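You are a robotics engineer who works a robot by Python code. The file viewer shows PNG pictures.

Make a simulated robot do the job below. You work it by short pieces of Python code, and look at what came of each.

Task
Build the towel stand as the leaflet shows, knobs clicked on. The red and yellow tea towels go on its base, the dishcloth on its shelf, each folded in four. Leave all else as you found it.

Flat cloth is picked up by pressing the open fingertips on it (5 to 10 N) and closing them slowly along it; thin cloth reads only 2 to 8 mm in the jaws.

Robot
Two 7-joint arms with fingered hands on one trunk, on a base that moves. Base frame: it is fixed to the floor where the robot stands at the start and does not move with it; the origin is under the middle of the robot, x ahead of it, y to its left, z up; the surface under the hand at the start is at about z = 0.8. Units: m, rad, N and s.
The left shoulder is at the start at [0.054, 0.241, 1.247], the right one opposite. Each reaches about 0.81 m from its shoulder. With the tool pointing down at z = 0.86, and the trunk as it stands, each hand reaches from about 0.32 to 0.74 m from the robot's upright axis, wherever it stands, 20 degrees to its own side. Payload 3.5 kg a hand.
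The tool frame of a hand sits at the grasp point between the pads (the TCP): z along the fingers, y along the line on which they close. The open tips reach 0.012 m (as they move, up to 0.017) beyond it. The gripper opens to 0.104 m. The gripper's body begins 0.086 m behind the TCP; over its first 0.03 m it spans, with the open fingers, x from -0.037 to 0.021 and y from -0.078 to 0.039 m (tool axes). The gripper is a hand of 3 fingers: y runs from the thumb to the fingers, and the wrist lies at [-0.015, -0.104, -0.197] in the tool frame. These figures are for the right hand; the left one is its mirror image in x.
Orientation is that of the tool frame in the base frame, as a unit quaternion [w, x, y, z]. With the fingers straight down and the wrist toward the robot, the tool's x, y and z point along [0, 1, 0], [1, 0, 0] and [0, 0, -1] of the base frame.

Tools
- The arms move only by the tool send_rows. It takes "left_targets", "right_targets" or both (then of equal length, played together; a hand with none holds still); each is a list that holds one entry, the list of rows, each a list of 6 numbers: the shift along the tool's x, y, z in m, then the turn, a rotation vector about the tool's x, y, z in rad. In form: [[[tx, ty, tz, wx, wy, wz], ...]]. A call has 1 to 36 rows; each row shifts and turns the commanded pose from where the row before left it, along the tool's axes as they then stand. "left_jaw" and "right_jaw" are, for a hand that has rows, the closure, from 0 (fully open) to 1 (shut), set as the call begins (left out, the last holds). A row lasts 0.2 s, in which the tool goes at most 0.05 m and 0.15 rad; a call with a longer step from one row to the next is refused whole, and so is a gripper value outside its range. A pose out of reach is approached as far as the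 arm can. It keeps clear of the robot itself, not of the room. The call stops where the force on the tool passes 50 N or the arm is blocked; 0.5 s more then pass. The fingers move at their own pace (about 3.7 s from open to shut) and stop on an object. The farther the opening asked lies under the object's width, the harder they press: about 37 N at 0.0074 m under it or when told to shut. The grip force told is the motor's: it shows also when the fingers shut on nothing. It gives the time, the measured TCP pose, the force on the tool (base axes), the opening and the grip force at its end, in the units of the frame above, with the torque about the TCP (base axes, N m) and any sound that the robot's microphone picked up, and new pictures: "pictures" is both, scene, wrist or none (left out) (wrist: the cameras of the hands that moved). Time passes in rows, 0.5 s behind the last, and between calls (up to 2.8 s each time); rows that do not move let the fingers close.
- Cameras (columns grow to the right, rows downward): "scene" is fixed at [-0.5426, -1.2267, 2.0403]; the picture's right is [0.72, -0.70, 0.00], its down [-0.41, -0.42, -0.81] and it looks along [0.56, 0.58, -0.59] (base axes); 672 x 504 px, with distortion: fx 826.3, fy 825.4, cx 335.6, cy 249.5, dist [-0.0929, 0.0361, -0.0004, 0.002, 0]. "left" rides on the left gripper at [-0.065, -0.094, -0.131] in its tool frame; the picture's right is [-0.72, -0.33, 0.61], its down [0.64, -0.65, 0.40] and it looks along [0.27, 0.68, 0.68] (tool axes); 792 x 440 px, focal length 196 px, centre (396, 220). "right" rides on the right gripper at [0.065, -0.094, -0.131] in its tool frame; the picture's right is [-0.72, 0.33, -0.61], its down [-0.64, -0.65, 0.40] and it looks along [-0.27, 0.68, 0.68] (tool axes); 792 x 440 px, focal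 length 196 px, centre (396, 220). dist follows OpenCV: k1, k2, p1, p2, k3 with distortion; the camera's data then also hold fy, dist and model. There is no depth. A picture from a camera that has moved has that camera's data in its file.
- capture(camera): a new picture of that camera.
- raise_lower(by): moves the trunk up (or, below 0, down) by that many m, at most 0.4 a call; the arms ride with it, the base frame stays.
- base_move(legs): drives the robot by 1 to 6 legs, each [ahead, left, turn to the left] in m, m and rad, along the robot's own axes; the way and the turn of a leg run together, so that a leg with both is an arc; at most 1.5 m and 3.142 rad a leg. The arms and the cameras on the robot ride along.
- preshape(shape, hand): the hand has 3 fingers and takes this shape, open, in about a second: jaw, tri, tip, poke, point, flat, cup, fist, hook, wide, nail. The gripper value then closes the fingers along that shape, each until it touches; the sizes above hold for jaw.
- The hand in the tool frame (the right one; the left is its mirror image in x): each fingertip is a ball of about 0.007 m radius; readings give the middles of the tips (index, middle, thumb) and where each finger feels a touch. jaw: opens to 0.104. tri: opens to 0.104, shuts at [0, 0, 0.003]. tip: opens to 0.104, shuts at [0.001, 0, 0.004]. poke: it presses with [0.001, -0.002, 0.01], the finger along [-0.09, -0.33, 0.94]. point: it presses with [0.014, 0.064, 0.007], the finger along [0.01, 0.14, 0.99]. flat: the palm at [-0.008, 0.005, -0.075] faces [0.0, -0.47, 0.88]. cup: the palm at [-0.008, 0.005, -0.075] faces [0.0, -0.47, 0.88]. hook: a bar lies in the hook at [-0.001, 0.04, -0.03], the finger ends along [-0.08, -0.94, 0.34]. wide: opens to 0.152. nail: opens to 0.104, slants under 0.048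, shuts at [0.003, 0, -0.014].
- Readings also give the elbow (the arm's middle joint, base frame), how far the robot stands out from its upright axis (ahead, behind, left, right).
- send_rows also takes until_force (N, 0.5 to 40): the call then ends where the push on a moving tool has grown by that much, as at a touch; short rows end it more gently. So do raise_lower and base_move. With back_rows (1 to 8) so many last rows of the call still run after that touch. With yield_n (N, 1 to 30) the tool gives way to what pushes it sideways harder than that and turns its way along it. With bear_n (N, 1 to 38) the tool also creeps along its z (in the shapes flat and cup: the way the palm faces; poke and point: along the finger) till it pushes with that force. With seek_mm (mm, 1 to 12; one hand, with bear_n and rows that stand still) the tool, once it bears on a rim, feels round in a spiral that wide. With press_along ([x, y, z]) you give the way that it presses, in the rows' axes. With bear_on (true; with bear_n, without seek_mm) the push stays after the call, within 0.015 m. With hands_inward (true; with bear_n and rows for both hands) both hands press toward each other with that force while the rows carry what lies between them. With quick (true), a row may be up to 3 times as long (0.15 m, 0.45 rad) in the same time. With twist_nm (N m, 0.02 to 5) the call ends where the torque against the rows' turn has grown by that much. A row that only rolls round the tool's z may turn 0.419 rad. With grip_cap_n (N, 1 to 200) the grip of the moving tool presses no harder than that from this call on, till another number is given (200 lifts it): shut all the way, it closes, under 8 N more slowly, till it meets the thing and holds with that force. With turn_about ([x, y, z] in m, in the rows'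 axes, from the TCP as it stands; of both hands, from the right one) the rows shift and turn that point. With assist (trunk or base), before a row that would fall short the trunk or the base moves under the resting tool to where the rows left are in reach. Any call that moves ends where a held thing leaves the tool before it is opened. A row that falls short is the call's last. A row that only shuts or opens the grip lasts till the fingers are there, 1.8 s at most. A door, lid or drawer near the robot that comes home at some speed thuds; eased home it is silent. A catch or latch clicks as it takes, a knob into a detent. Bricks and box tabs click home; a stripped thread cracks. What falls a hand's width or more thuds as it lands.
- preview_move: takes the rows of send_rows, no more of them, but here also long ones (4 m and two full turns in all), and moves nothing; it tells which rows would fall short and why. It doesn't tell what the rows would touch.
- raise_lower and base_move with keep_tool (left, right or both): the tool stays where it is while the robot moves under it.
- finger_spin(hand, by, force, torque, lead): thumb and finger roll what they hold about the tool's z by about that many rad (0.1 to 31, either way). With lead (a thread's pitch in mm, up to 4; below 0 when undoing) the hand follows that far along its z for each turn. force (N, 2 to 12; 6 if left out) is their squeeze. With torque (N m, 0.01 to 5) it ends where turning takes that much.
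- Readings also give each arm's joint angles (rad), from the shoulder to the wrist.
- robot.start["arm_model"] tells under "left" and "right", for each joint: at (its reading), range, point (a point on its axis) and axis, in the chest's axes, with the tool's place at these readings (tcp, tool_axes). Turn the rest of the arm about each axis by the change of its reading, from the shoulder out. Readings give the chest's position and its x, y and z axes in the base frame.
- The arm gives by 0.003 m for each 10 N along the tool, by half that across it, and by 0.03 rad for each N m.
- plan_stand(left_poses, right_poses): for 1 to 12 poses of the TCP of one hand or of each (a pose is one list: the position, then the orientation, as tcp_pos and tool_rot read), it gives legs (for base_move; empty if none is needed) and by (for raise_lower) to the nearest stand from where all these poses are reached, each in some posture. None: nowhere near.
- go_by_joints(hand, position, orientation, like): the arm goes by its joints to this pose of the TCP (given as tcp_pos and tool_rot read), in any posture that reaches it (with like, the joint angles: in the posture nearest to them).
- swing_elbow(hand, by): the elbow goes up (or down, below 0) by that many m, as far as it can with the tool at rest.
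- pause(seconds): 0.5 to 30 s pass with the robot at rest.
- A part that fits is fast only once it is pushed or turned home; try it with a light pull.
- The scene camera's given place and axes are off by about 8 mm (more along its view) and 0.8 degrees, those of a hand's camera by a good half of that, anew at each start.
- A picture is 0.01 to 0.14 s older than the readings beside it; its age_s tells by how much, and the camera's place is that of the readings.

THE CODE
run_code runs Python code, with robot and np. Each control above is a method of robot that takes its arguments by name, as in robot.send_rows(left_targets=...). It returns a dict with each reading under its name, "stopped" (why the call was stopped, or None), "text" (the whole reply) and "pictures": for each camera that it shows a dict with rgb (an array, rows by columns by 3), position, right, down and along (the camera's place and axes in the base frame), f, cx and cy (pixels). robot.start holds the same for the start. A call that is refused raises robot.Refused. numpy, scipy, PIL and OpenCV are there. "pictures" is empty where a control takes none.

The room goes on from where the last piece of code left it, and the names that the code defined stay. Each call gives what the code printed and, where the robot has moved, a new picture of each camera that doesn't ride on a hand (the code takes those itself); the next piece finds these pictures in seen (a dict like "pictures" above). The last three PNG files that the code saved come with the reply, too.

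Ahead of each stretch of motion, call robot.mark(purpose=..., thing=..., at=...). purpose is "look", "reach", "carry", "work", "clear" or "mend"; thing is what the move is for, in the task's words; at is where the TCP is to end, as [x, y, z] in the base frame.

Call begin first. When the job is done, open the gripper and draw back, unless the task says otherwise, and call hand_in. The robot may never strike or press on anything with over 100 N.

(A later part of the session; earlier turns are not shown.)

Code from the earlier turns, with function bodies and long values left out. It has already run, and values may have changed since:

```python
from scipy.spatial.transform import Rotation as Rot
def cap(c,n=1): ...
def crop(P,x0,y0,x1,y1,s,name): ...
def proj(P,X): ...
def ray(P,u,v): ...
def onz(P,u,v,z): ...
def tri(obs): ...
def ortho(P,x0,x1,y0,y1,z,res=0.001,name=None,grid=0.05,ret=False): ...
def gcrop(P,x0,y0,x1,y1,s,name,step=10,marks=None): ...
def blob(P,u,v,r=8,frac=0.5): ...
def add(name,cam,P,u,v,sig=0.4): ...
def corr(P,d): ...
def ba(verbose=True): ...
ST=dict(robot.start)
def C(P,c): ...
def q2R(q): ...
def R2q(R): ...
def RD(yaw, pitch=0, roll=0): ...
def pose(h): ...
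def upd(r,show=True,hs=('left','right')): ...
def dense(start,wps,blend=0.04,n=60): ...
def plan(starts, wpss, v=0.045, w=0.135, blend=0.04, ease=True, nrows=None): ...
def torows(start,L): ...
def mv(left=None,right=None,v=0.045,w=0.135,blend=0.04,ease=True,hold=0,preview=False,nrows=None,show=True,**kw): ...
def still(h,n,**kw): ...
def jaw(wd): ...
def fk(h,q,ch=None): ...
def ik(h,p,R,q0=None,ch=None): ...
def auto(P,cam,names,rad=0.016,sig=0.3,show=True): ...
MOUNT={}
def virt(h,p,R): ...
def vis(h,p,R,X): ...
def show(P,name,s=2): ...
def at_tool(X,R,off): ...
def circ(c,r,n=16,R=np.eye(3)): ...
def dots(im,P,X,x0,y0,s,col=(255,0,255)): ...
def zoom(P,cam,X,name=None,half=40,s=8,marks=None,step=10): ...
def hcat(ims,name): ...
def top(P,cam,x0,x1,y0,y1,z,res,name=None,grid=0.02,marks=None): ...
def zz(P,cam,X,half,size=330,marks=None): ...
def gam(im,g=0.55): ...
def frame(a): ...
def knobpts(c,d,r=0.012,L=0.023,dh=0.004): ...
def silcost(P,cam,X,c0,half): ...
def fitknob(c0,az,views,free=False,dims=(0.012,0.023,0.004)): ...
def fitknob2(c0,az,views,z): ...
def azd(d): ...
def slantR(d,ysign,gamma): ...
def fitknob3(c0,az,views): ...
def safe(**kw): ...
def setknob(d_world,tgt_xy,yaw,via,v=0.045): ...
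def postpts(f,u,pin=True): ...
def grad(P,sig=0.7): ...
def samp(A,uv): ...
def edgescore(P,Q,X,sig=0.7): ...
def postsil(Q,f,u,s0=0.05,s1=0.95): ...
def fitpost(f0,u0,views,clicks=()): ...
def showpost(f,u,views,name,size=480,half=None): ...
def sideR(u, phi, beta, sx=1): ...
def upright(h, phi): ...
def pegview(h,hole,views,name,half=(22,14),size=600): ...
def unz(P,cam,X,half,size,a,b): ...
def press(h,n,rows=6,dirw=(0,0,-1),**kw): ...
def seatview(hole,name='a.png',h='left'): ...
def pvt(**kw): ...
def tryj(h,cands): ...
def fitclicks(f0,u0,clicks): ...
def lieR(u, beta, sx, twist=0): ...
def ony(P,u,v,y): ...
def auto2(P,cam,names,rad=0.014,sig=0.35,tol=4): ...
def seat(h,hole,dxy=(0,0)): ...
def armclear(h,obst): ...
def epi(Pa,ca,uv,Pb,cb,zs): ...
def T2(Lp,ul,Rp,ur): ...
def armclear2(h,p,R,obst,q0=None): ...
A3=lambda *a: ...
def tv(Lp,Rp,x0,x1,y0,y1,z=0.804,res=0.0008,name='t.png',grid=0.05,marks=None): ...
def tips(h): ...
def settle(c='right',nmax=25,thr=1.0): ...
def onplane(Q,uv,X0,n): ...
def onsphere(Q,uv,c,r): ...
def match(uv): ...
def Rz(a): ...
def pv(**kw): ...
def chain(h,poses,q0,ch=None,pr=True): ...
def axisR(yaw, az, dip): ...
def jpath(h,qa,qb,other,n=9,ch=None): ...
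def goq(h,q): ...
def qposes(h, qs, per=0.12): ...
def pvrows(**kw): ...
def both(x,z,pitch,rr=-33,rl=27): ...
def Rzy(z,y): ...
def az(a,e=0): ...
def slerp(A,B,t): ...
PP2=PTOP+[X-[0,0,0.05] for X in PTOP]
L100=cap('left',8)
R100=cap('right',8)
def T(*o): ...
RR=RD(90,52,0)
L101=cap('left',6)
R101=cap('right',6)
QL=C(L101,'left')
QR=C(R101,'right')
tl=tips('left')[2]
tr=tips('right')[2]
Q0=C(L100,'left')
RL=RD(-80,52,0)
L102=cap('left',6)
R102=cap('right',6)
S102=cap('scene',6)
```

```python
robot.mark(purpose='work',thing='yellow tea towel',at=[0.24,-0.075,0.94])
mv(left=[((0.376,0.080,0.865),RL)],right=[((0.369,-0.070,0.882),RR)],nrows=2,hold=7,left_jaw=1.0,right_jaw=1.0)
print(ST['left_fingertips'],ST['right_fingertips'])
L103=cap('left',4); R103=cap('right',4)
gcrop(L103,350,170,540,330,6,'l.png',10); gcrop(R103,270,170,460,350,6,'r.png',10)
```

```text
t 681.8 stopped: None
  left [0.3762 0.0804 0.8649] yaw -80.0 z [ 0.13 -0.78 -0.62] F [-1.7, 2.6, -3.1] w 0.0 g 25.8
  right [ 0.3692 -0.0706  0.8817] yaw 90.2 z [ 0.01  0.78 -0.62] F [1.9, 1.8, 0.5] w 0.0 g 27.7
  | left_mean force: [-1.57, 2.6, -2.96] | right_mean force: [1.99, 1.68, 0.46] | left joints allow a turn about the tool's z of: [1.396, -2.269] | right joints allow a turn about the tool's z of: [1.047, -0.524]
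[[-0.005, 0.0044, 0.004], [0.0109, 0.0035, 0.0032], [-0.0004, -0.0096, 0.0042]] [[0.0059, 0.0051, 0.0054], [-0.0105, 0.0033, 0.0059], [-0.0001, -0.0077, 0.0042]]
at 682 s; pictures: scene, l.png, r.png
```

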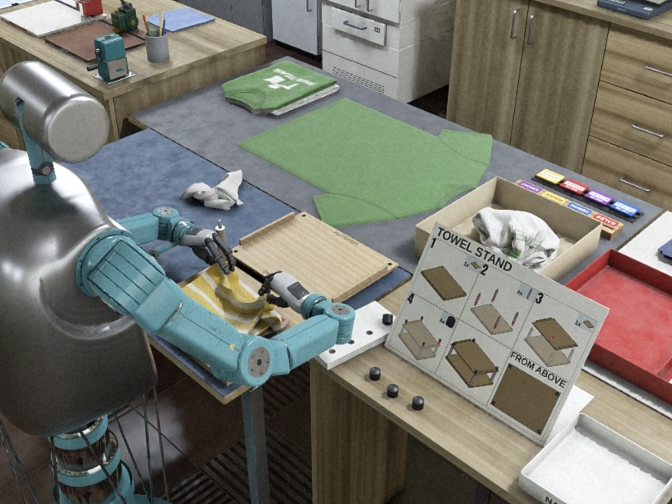

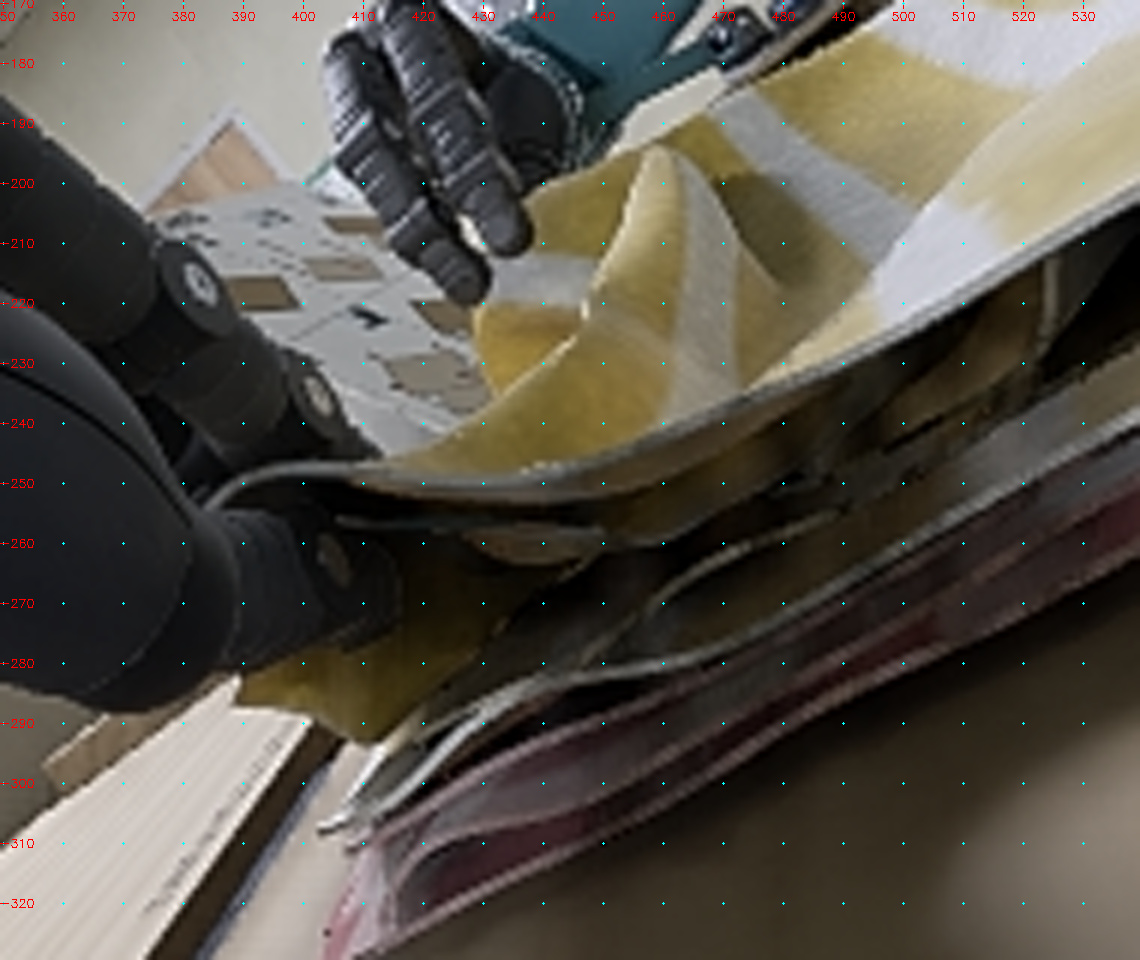

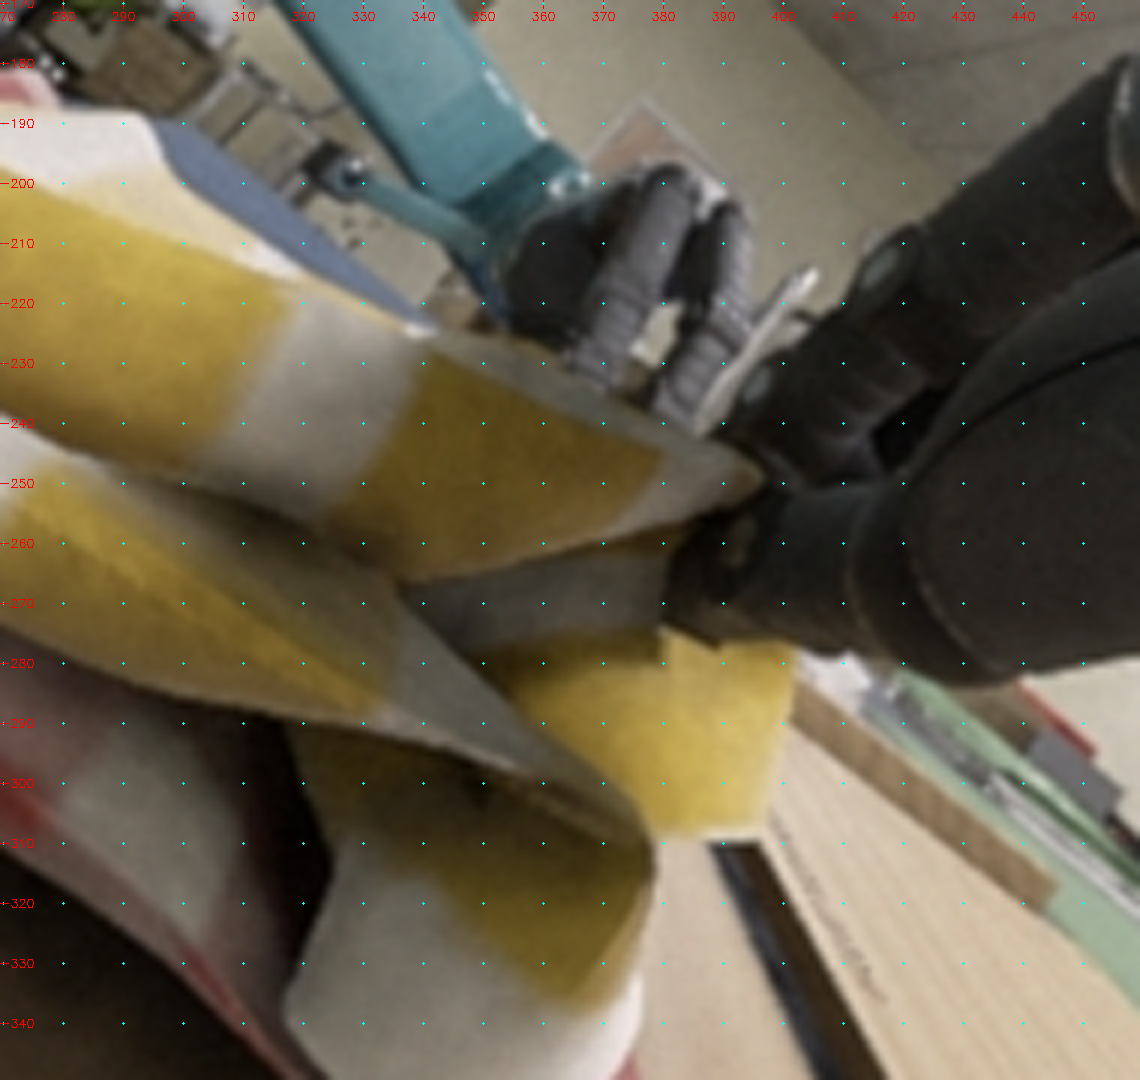

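```python
def Zr(R,d): return R@Rot.from_rotvec([0,0,np.radians(d)]).as_matrix()
LP=[((0.33,0.082,0.935),Zr(RD(-82,52),8)),((0.27,0.083,0.98),Zr(RD(-85,52),18)),((0.24,0.083,0.98),Zr(RD(-85,52),22)),((0.24,0.083,0.945),Zr(RD(-85,52),22))]
RP=[((0.32,-0.08,0.93),Zr(RD(90,52),-10)),((0.265,-0.087,0.962),Zr(RD(88,52),-22)),((0.24,-0.087,0.96),Zr(RD(88,52),-30)),((0.24,-0.087,0.927),Zr(RD(88,52),-30))]
for h,PP in (('left',LP),('right',RP)):
    q=ST[h+'_joint angles']
    for p,R in PP:
        q,e,cl=armclear2(h,np.array(p),R,PP2,q); print(h,p,q,e,[float(c) for c in cl],np.round(np.array(p)+R@MOUNT[h][0],3))
print(pv(left=LP,right=RP))
safe(left=LP,right=RP,v=0.02,w=0.1,hold=2,blend=0.015)
settle('right')
S104=cap('scene',6); L104=cap('left',4); R104=cap('right',6)
gcrop(S104,150,220,330,380,6,'s.png',10); show(L104,'l.png'); show(R104,'r.png')
```

```text
left (0.33, 0.082, 0.935) [ 0.36  0.31 -0.12  1.42  1.87 -1.45 -1.6 ] 0.0 [0.385, 0.093, 0.096, 0.386, 0.11, 0.099] [0.256 0.24  0.936]
left (0.27, 0.083, 0.98) [ 0.27  0.38 -0.11  1.71  1.93 -1.53 -1.55] 0.0 [0.386, 0.135, 0.089, 0.398, 0.161, 0.109] [0.222 0.251 0.975]
left (0.24, 0.083, 0.98) [ 0.19  0.4  -0.09  1.81  1.93 -1.54 -1.59] 0.0 [0.38, 0.155, 0.084, 0.392, 0.179, 0.104] [0.2   0.253 0.974]
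left (0.24, 0.083, 0.945) [ 0.17  0.38 -0.11  1.71  1.91 -1.56 -1.7 ] 0.0 [0.375, 0.144, 0.083, 0.383, 0.161, 0.088] [0.2   0.253 0.939]
right (0.32, -0.08, 0.93) [ 0.46  0.31 -0.3   1.31  1.93 -1.47 -1.68] 0.0 [0.102, 0.362, 0.385, 0.103, 0.367, 0.386] [ 0.272 -0.246  0.928]
right (0.265, -0.087, 0.962) [ 0.33  0.39 -0.27  1.64  1.94 -1.49 -1.67] 0.0 [0.086, 0.38, 0.378, 0.098, 0.39, 0.387] [ 0.234 -0.257  0.954]
right (0.24, -0.087, 0.96) [ 0.3   0.41 -0.28  1.71  1.93 -1.54 -1.76] 0.0 [0.084, 0.383, 0.37, 0.094, 0.392, 0.38] [ 0.225 -0.259  0.95 ]
right (0.24, -0.087, 0.927) [ 0.28  0.39 -0.3   1.61  1.91 -1.56 -1.87] 0.0 [0.089, 0.379, 0.367, 0.085, 0.385, 0.373] [ 0.225 -0.259  0.917]
OK
t 685.2 stopped: None
  left [0.2395 0.0816 0.9444] yaw -118.1 z [ 0.07 -0.78 -0.62] F [-1.3, 1.7, -3.5] w 0.0 g 26.1
  right [ 0.2395 -0.0857  0.927 ] yaw 130.9 z [ 0.03  0.79 -0.61] F [1.8, 2.4, 0.1] w 0.0 g 28.0
  | left_mean force: [-1.51, 2.07, -3.69] | right_mean force: [2.16, 2.06, -0.13] | left joints allow a turn about the tool's z of: [1.92, -2.443] | right joints allow a turn about the tool's z of: [2.618, -1.745]
settled after 1 t None 0
at 685 s; pictures: scene, s.png, l.png, r.png
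```

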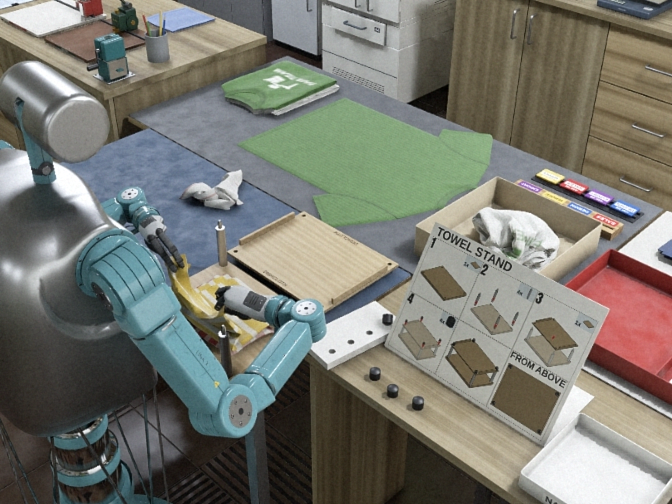

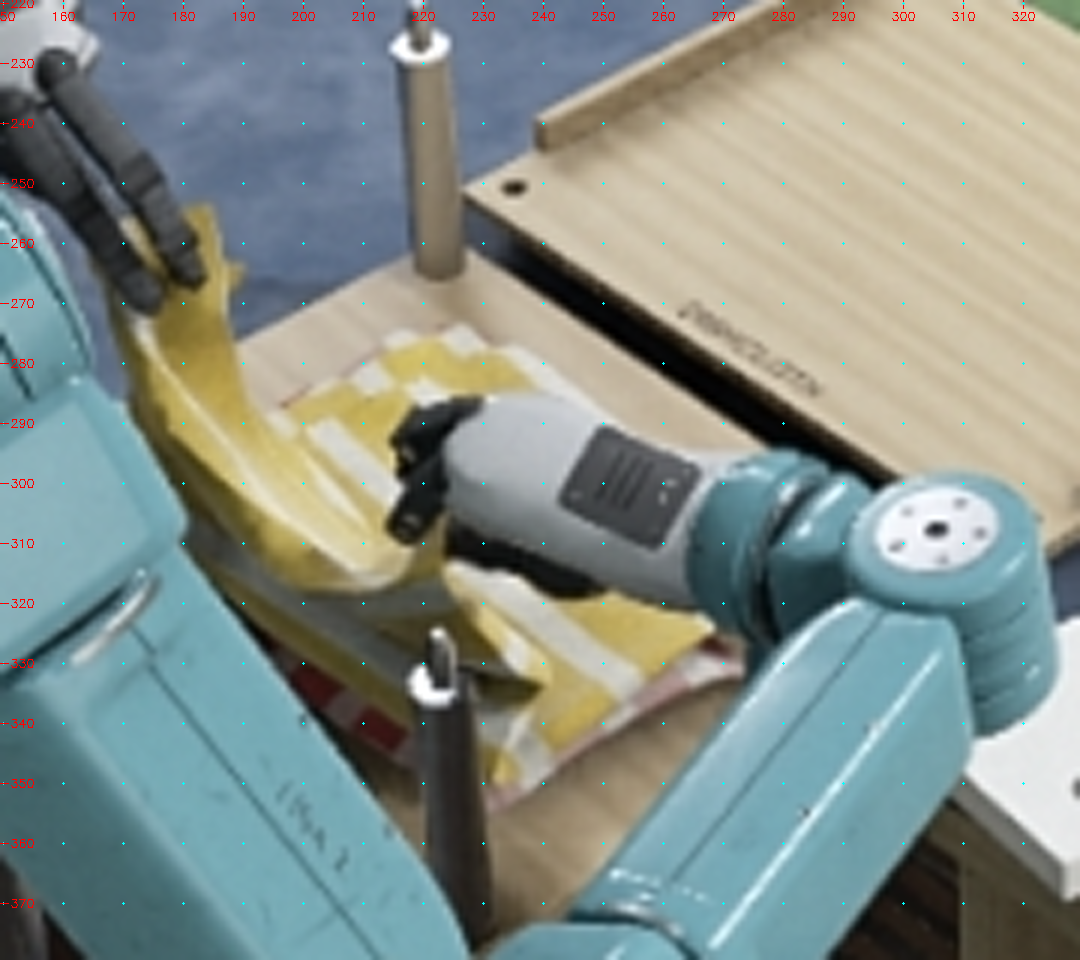

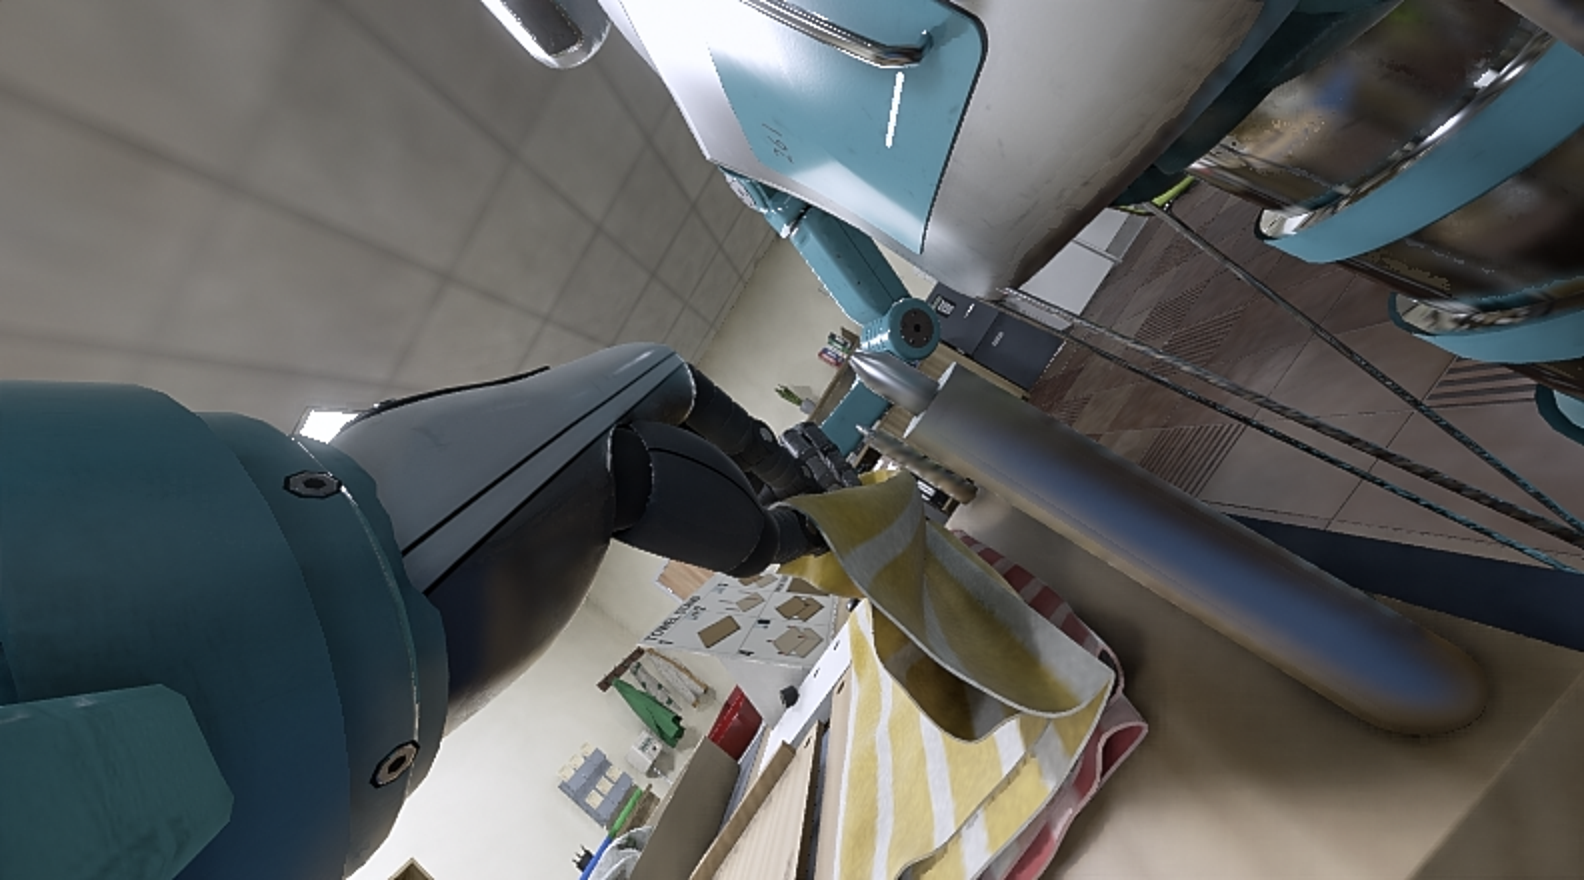

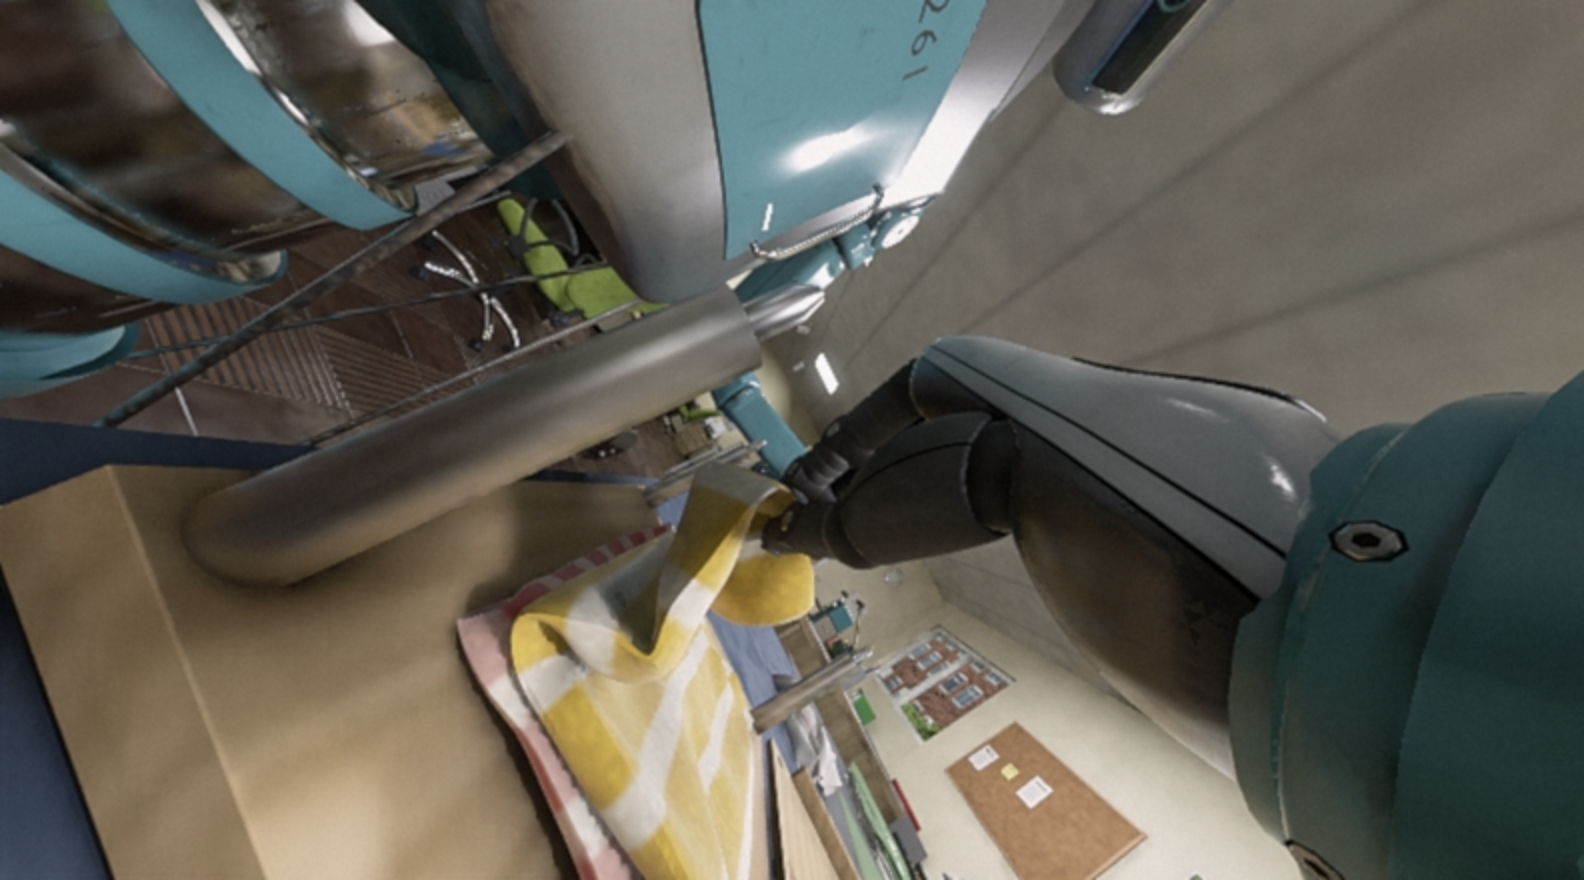

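```python
RL2=Zr(RD(-88,45),24); RR2=Zr(RD(90,45),-30)
LP=[((0.225,0.088,0.995),RL2),((0.205,0.088,1.0),RL2),((0.203,0.088,0.975),RL2)]
RP=[((0.225,-0.092,0.977),RR2),((0.207,-0.092,0.983),RR2),((0.207,-0.092,0.96),RR2)]
for h,PP in (('left',LP),('right',RP)):
    q=ST[h+'_joint angles']
    for p,R in PP:
        q,e,cl=armclear2(h,np.array(p),R,PP2,q); print(h,p,q,e,[float(c) for c in cl],np.round(np.array(p)+R@MOUNT[h][0],3))
safe(left=LP,right=RP,v=0.015,w=0.1,hold=2,blend=0.01)
settle('right')
S105=cap('scene',6); L105=cap('left',4); R105=cap('right',6)
gcrop(S105,150,220,330,380,6,'s.png',10); show(L105,'l.png'); show(R105,'r.png')
```

```text
left (0.225, 0.088, 0.995) [ 0.24  0.48 -0.14  1.92  1.91 -1.56 -1.47] 0.0 [0.383, 0.172, 0.103, 0.398, 0.202, 0.132] [0.198 0.26  1.009]
left (0.205, 0.088, 1.0) [ 0.18  0.5  -0.11  2.    1.92 -1.55 -1.45] 0.0 [0.381, 0.19, 0.104, 0.397, 0.219, 0.135] [0.178 0.26  1.014]
left (0.203, 0.088, 0.975) [ 0.14  0.48 -0.13  1.95  1.89 -1.55 -1.53] 0.0 [0.374, 0.18, 0.094, 0.388, 0.205, 0.118] [0.176 0.26  0.989]
right (0.225, -0.092, 0.977) [ 0.33  0.48 -0.32  1.85  1.9  -1.52 -1.6 ] 0.0 [0.092, 0.388, 0.371, 0.116, 0.402, 0.385] [ 0.216 -0.264  0.989]
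right (0.207, -0.092, 0.983) [ 0.28  0.5  -0.31  1.93  1.9  -1.5  -1.57] 0.0 [0.091, 0.396, 0.368, 0.117, 0.411, 0.384] [ 0.198 -0.264  0.995]
right (0.207, -0.092, 0.96) [ 0.25  0.49 -0.32  1.88  1.88 -1.5  -1.65] 0.0 [0.084, 0.392, 0.363, 0.103, 0.403, 0.376] [ 0.198 -0.264  0.972]
t 687.6 stopped: None
  left [0.2035 0.088  0.9751] yaw -120.0 z [ 0.03 -0.71 -0.7 ] F [-1.8, 2.1, -3.6] w 0.0 g 26.2
  right [ 0.207  -0.092   0.9603] yaw 129.3 z [ 0.    0.71 -0.71] F [1.5, 2.5, 0.2] w 0.0 g 28.0
  | left_mean force: [-1.29, 1.87, -3.34] | right_mean force: [1.55, 2.48, 0.3] | left joints allow a turn about the tool's z of: [2.269, -1.571] | right joints allow a turn about the tool's z of: [1.92, -2.269]
settled after 1 t None 0
at 688 s; pictures: scene, s.png, l.png, r.png
```

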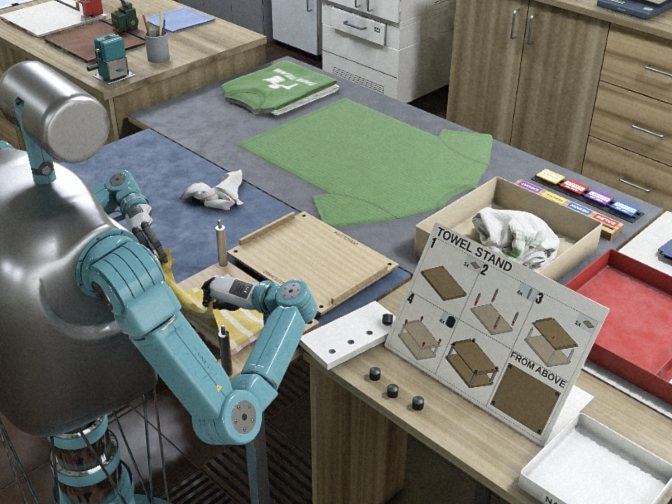

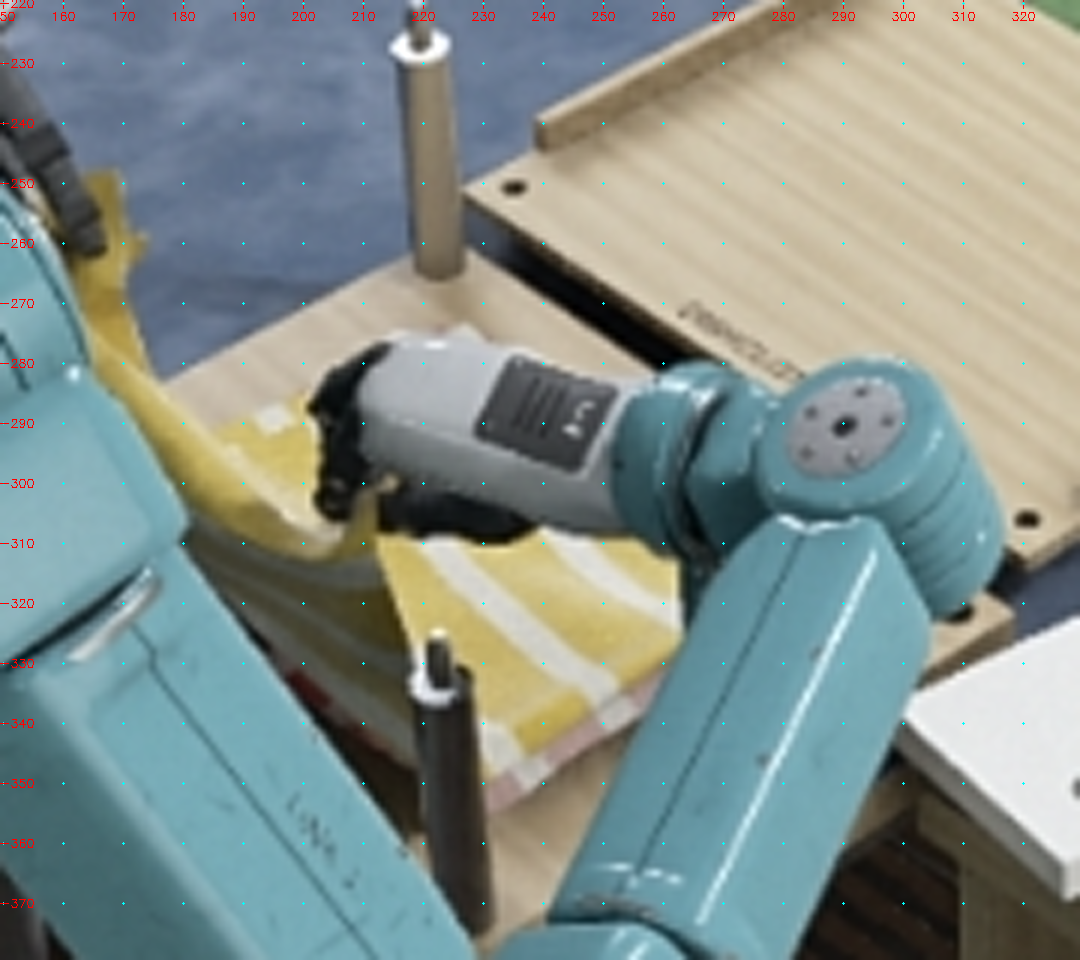

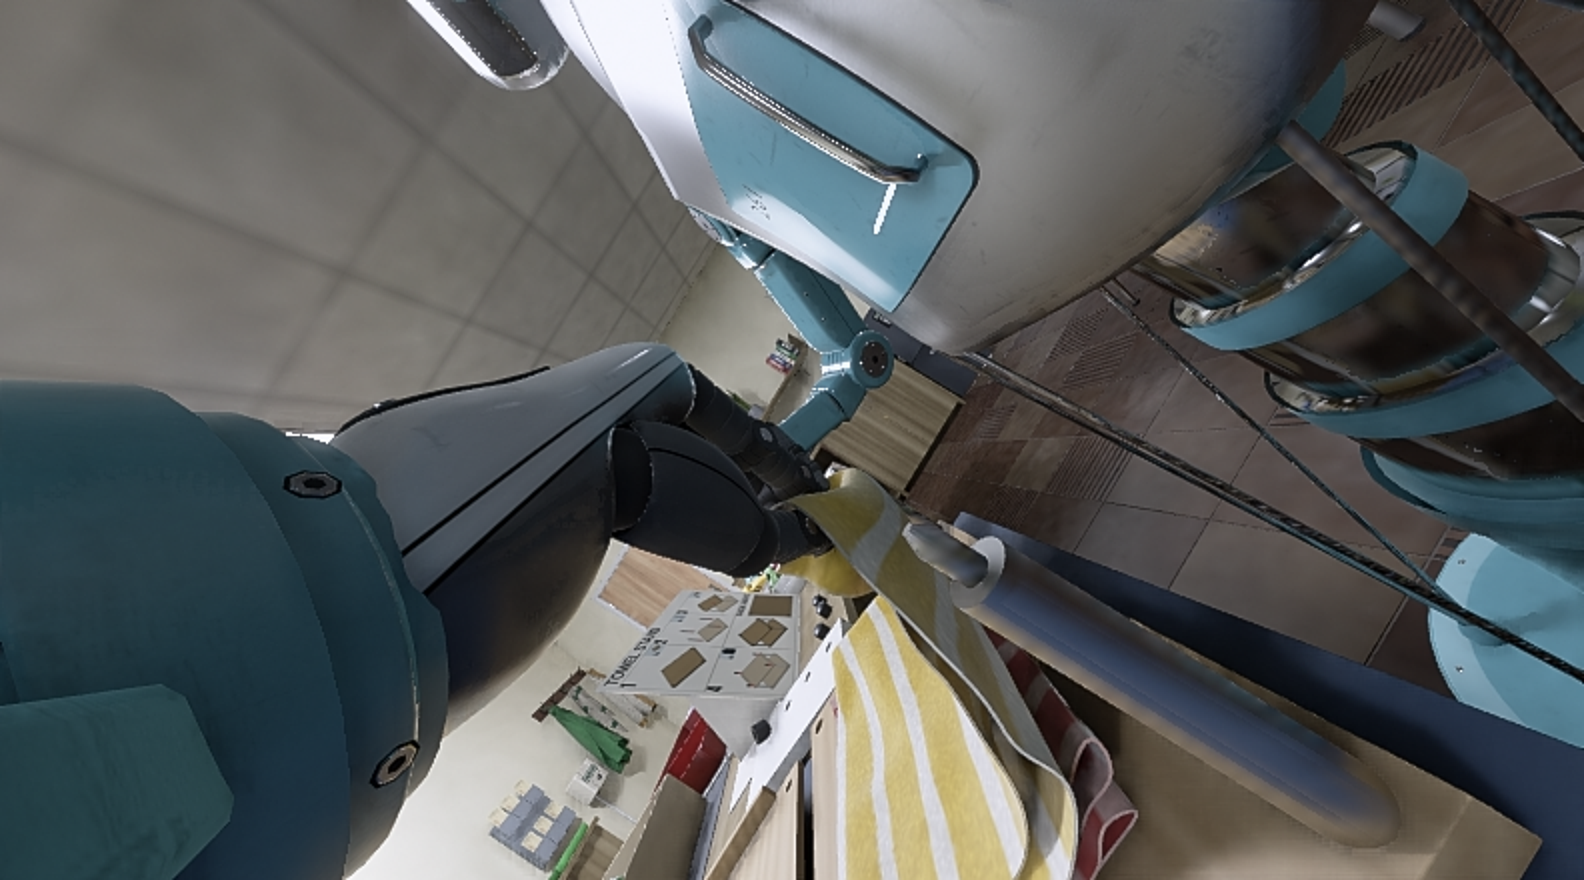

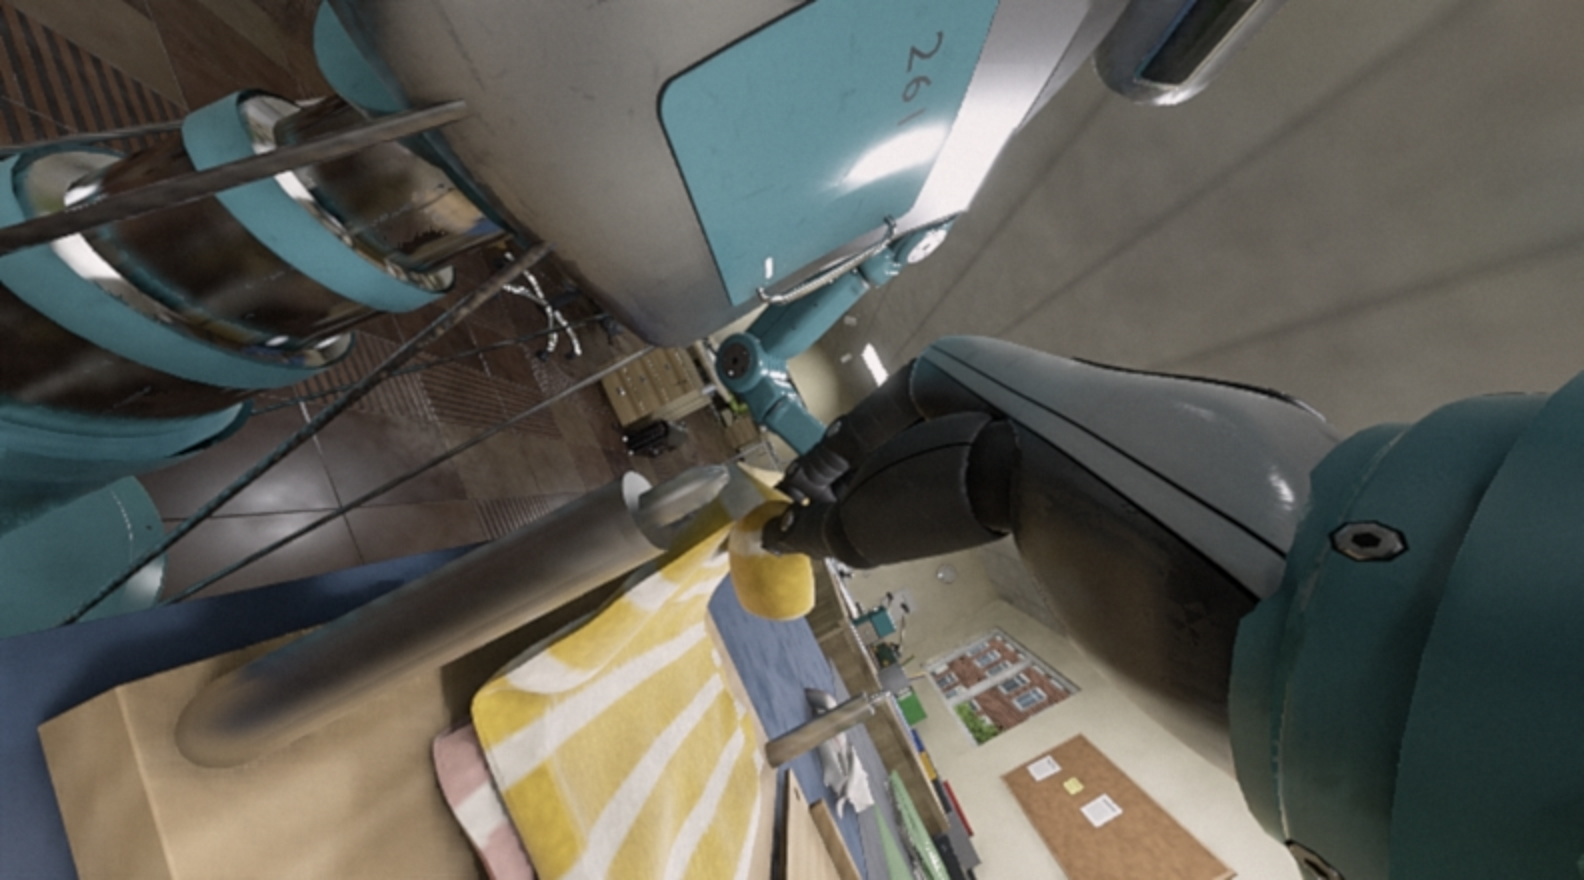

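```python
QL=C(L105,'left');QR=C(R105,'right');QS=C(S105,'scene')
print('outer',[np.round(ony(QL,u/2,v/2,0.12),3) for u,v in ((1073,875),(1076,800),(1060,772),(1030,758),(1000,725),(940,655),(870,590))])
print('inner',[np.round(ony(QL,u/2,v/2,0.10),3) for u,v in ((1010,878),(1027,850),(1020,790),(975,720),(900,620))])
print('right',[np.round(ony(QR,u/2,v/2,-0.125),3) for u,v in ((540,870),(490,770),(473,710),(490,680),(540,650),(620,600))])
print('far edge',[np.round(onz(QL,u/2,v/2,0.838),3) for u,v in ((836,660),(838,760),(836,870))])
gcrop(L105,400,260,580,440,6,'l.png',10); gcrop(R105,210,230,420,440,5,'r.png',10)
```

```text
outer [array([0.254, 0.12 , 0.834]), array([0.232, 0.12 , 0.846]), array([0.227, 0.12 , 0.855]), array([0.228, 0.12 , 0.866]), array([0.224, 0.12 , 0.881]), array([0.214, 0.12 , 0.911]), array([0.208, 0.12 , 0.943])]
inner [array([0.28 , 0.1  , 0.831]), array([0.267, 0.1  , 0.831]), array([0.248, 0.1  , 0.845]), array([0.234, 0.1  , 0.874]), array([0.216, 0.1  , 0.92 ])]
right [array([ 0.268, -0.125,  0.841]), array([ 0.234, -0.125,  0.838]), array([ 0.214, -0.125,  0.839]), array([ 0.208, -0.125,  0.848]), array([ 0.207, -0.125,  0.867]), array([ 0.204, -0.125,  0.897])]
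far edge [array([ 0.36 , -0.171,  0.838]), array([ 0.374, -0.051,  0.838]), array([0.387, 0.018, 0.838])]
at 688 s; pictures: l.png, r.png
```

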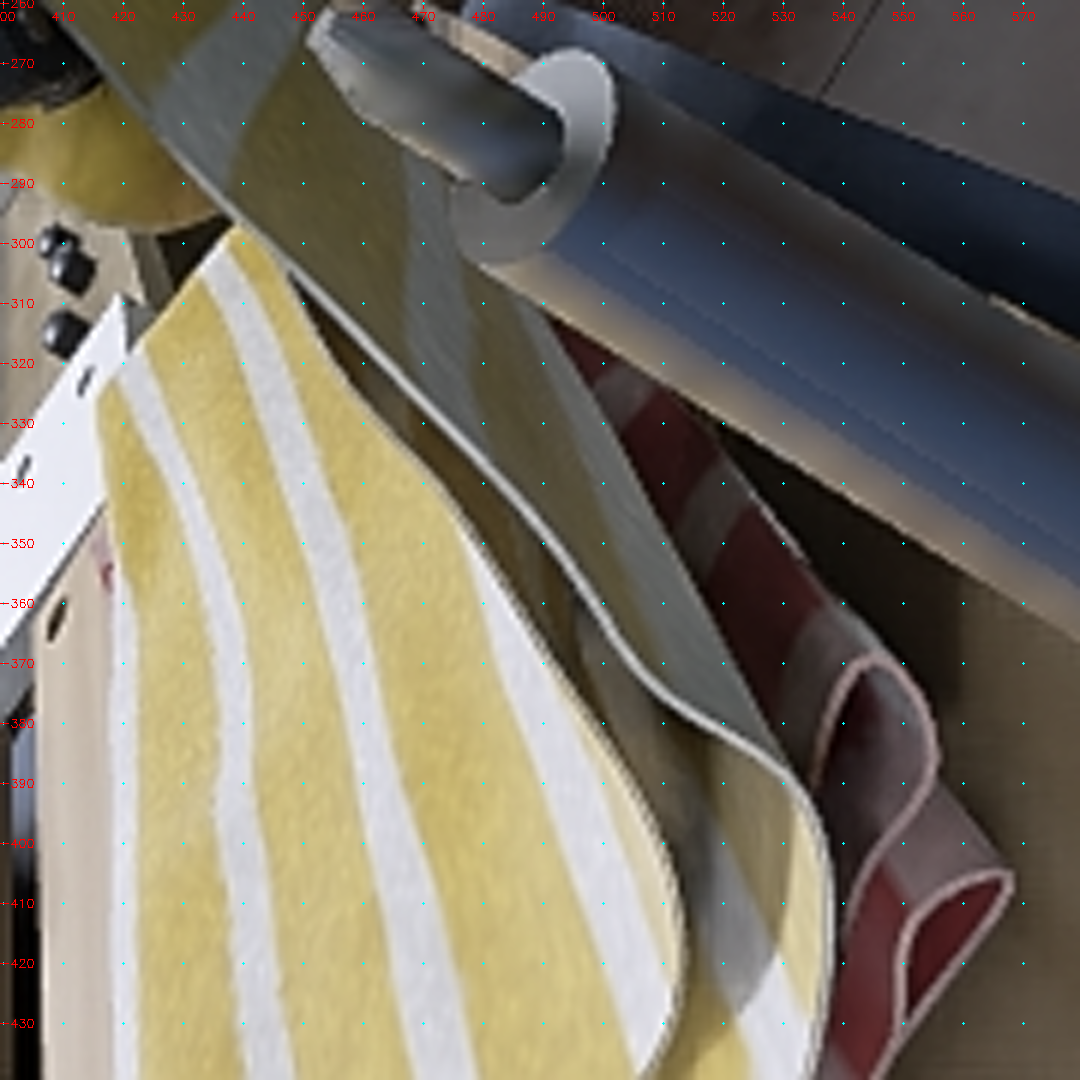

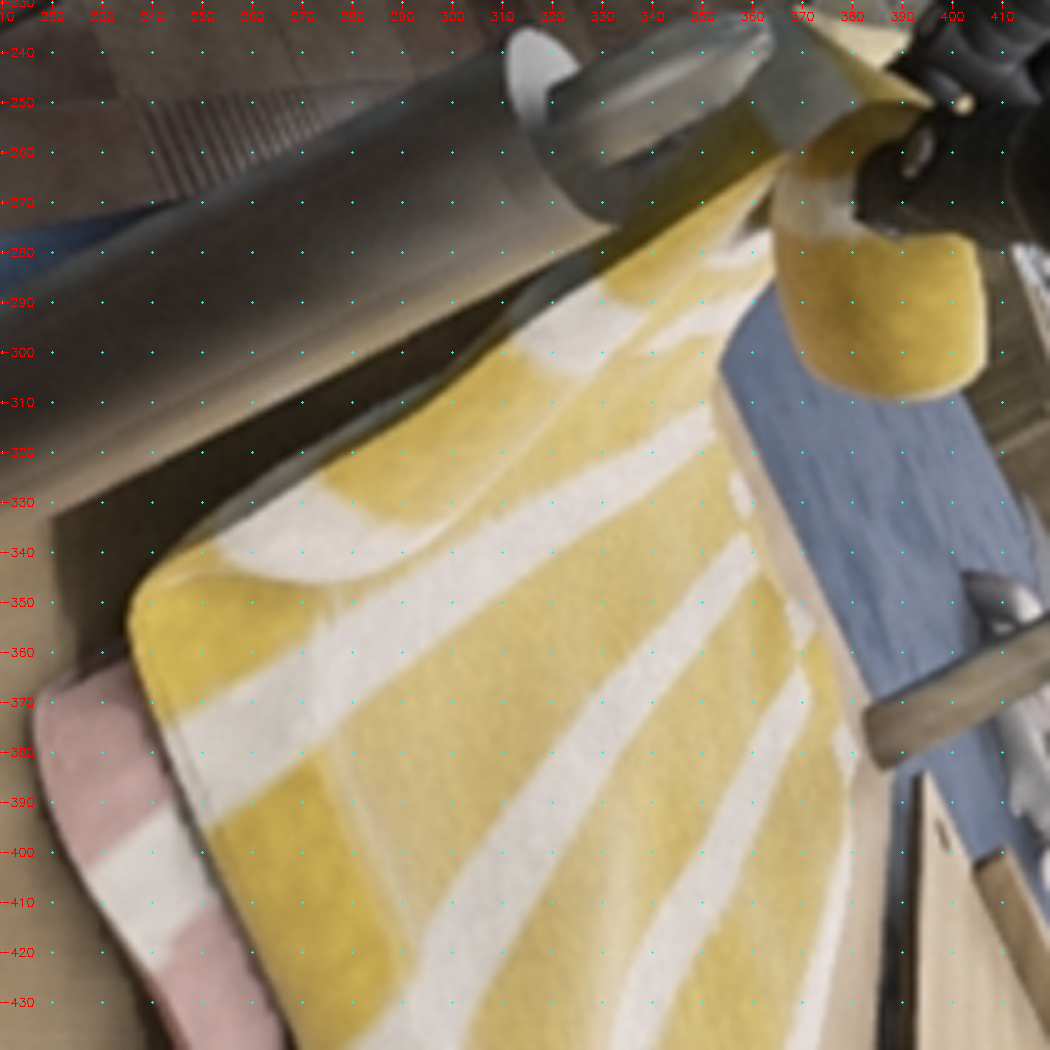

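```python
LP=[((0.26,0.086,0.968),Zr(RD(-86,50),24)),((0.308,0.085,0.946),Zr(RD(-84,54),24)),((0.347,0.084,0.905),Zr(RD(-80,56),22))]
RP=[((0.252,-0.098,0.948),Zr(RD(88,50),-32)),((0.29,-0.102,0.927),Zr(RD(86,54),-35)),((0.318,-0.103,0.905),Zr(RD(84,56),-38))]
print(pv(left=LP,right=RP))
for h,PP in (('left',LP),('right',RP)):
    q=ST[h+'_joint angles']
    for p,R in PP:
        q,e,cl=armclear2(h,np.array(p),R,PP2,q); print(h,p,q,e,[float(c) for c in cl],np.round(np.array(p)+R@np.array([0,-0.104,-0.197]),3))
robot.mark(purpose='work',thing='yellow tea towel',at=[0.32,-0.103,0.87])
safe(left=LP,right=RP,v=0.018,w=0.1,hold=2,blend=0.015)
settle('right')
S106=cap('scene',6); L106=cap('left',4); R106=cap('right',6)
gcrop(S106,150,220,330,380,6,'s.png',10); gcrop(L106,370,170,640,370,5,'l.png',10); gcrop(R106,190,190,460,400,5,'r.png',10)
```

```text
OK
left (0.26, 0.086, 0.968) [ 0.29  0.41 -0.15  1.69  1.92 -1.58 -1.65] 0.0 [0.385, 0.134, 0.095, 0.396, 0.159, 0.111] [0.287 0.3   1.022]
left (0.308, 0.085, 0.946) [ 0.41  0.34 -0.17  1.4   1.93 -1.62 -1.81] 0.0 [0.396, 0.095, 0.115, 0.403, 0.116, 0.117] [0.328 0.303 0.985]
left (0.347, 0.084, 0.905) [ 0.5   0.28 -0.17  1.08  1.91 -1.61 -1.99] 0.0 [0.406, 0.076, 0.108, 0.402, 0.082, 0.123] [0.348 0.305 0.935]
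right (0.252, -0.098, 0.948) [ 0.35  0.42 -0.31  1.63  1.93 -1.57 -1.82] 0.0 [0.101, 0.385, 0.381, 0.108, 0.394, 0.39] [ 0.3   -0.307  1.007]
right (0.29, -0.102, 0.927) [ 0.45  0.36 -0.31  1.36  1.94 -1.64 -2.02] 0.0 [0.13, 0.381, 0.396, 0.125, 0.387, 0.402] [ 0.335 -0.315  0.974]
right (0.318, -0.103, 0.905) [ 0.55  0.31 -0.33  1.12  1.92 -1.7  -2.19] 0.0 [0.13, 0.378, 0.407, 0.145, 0.381, 0.41] [ 0.36  -0.318  0.947]
t 690.4 stopped: None
  left [0.3464 0.0837 0.9052] yaw -115.9 z [ 0.14 -0.81 -0.57] F [-2.2, 1.8, -3.4] w 0.0 g 26.0
  right [ 0.3182 -0.1031  0.9051] yaw 138.0 z [ 0.09  0.82 -0.57] F [1.1, 2.4, 0.8] w 0.0 g 28.2
  | left_mean force: [-2.1, 1.76, -3.55] | right_mean force: [1.31, 2.54, 0.71] | left joints allow a turn about the tool's z of: [1.396, -3.142] | right joints allow a turn about the tool's z of: [1.745, -1.222]
settled after 1 t None 0
at 691 s; pictures: scene, s.png, l.png, r.png
```

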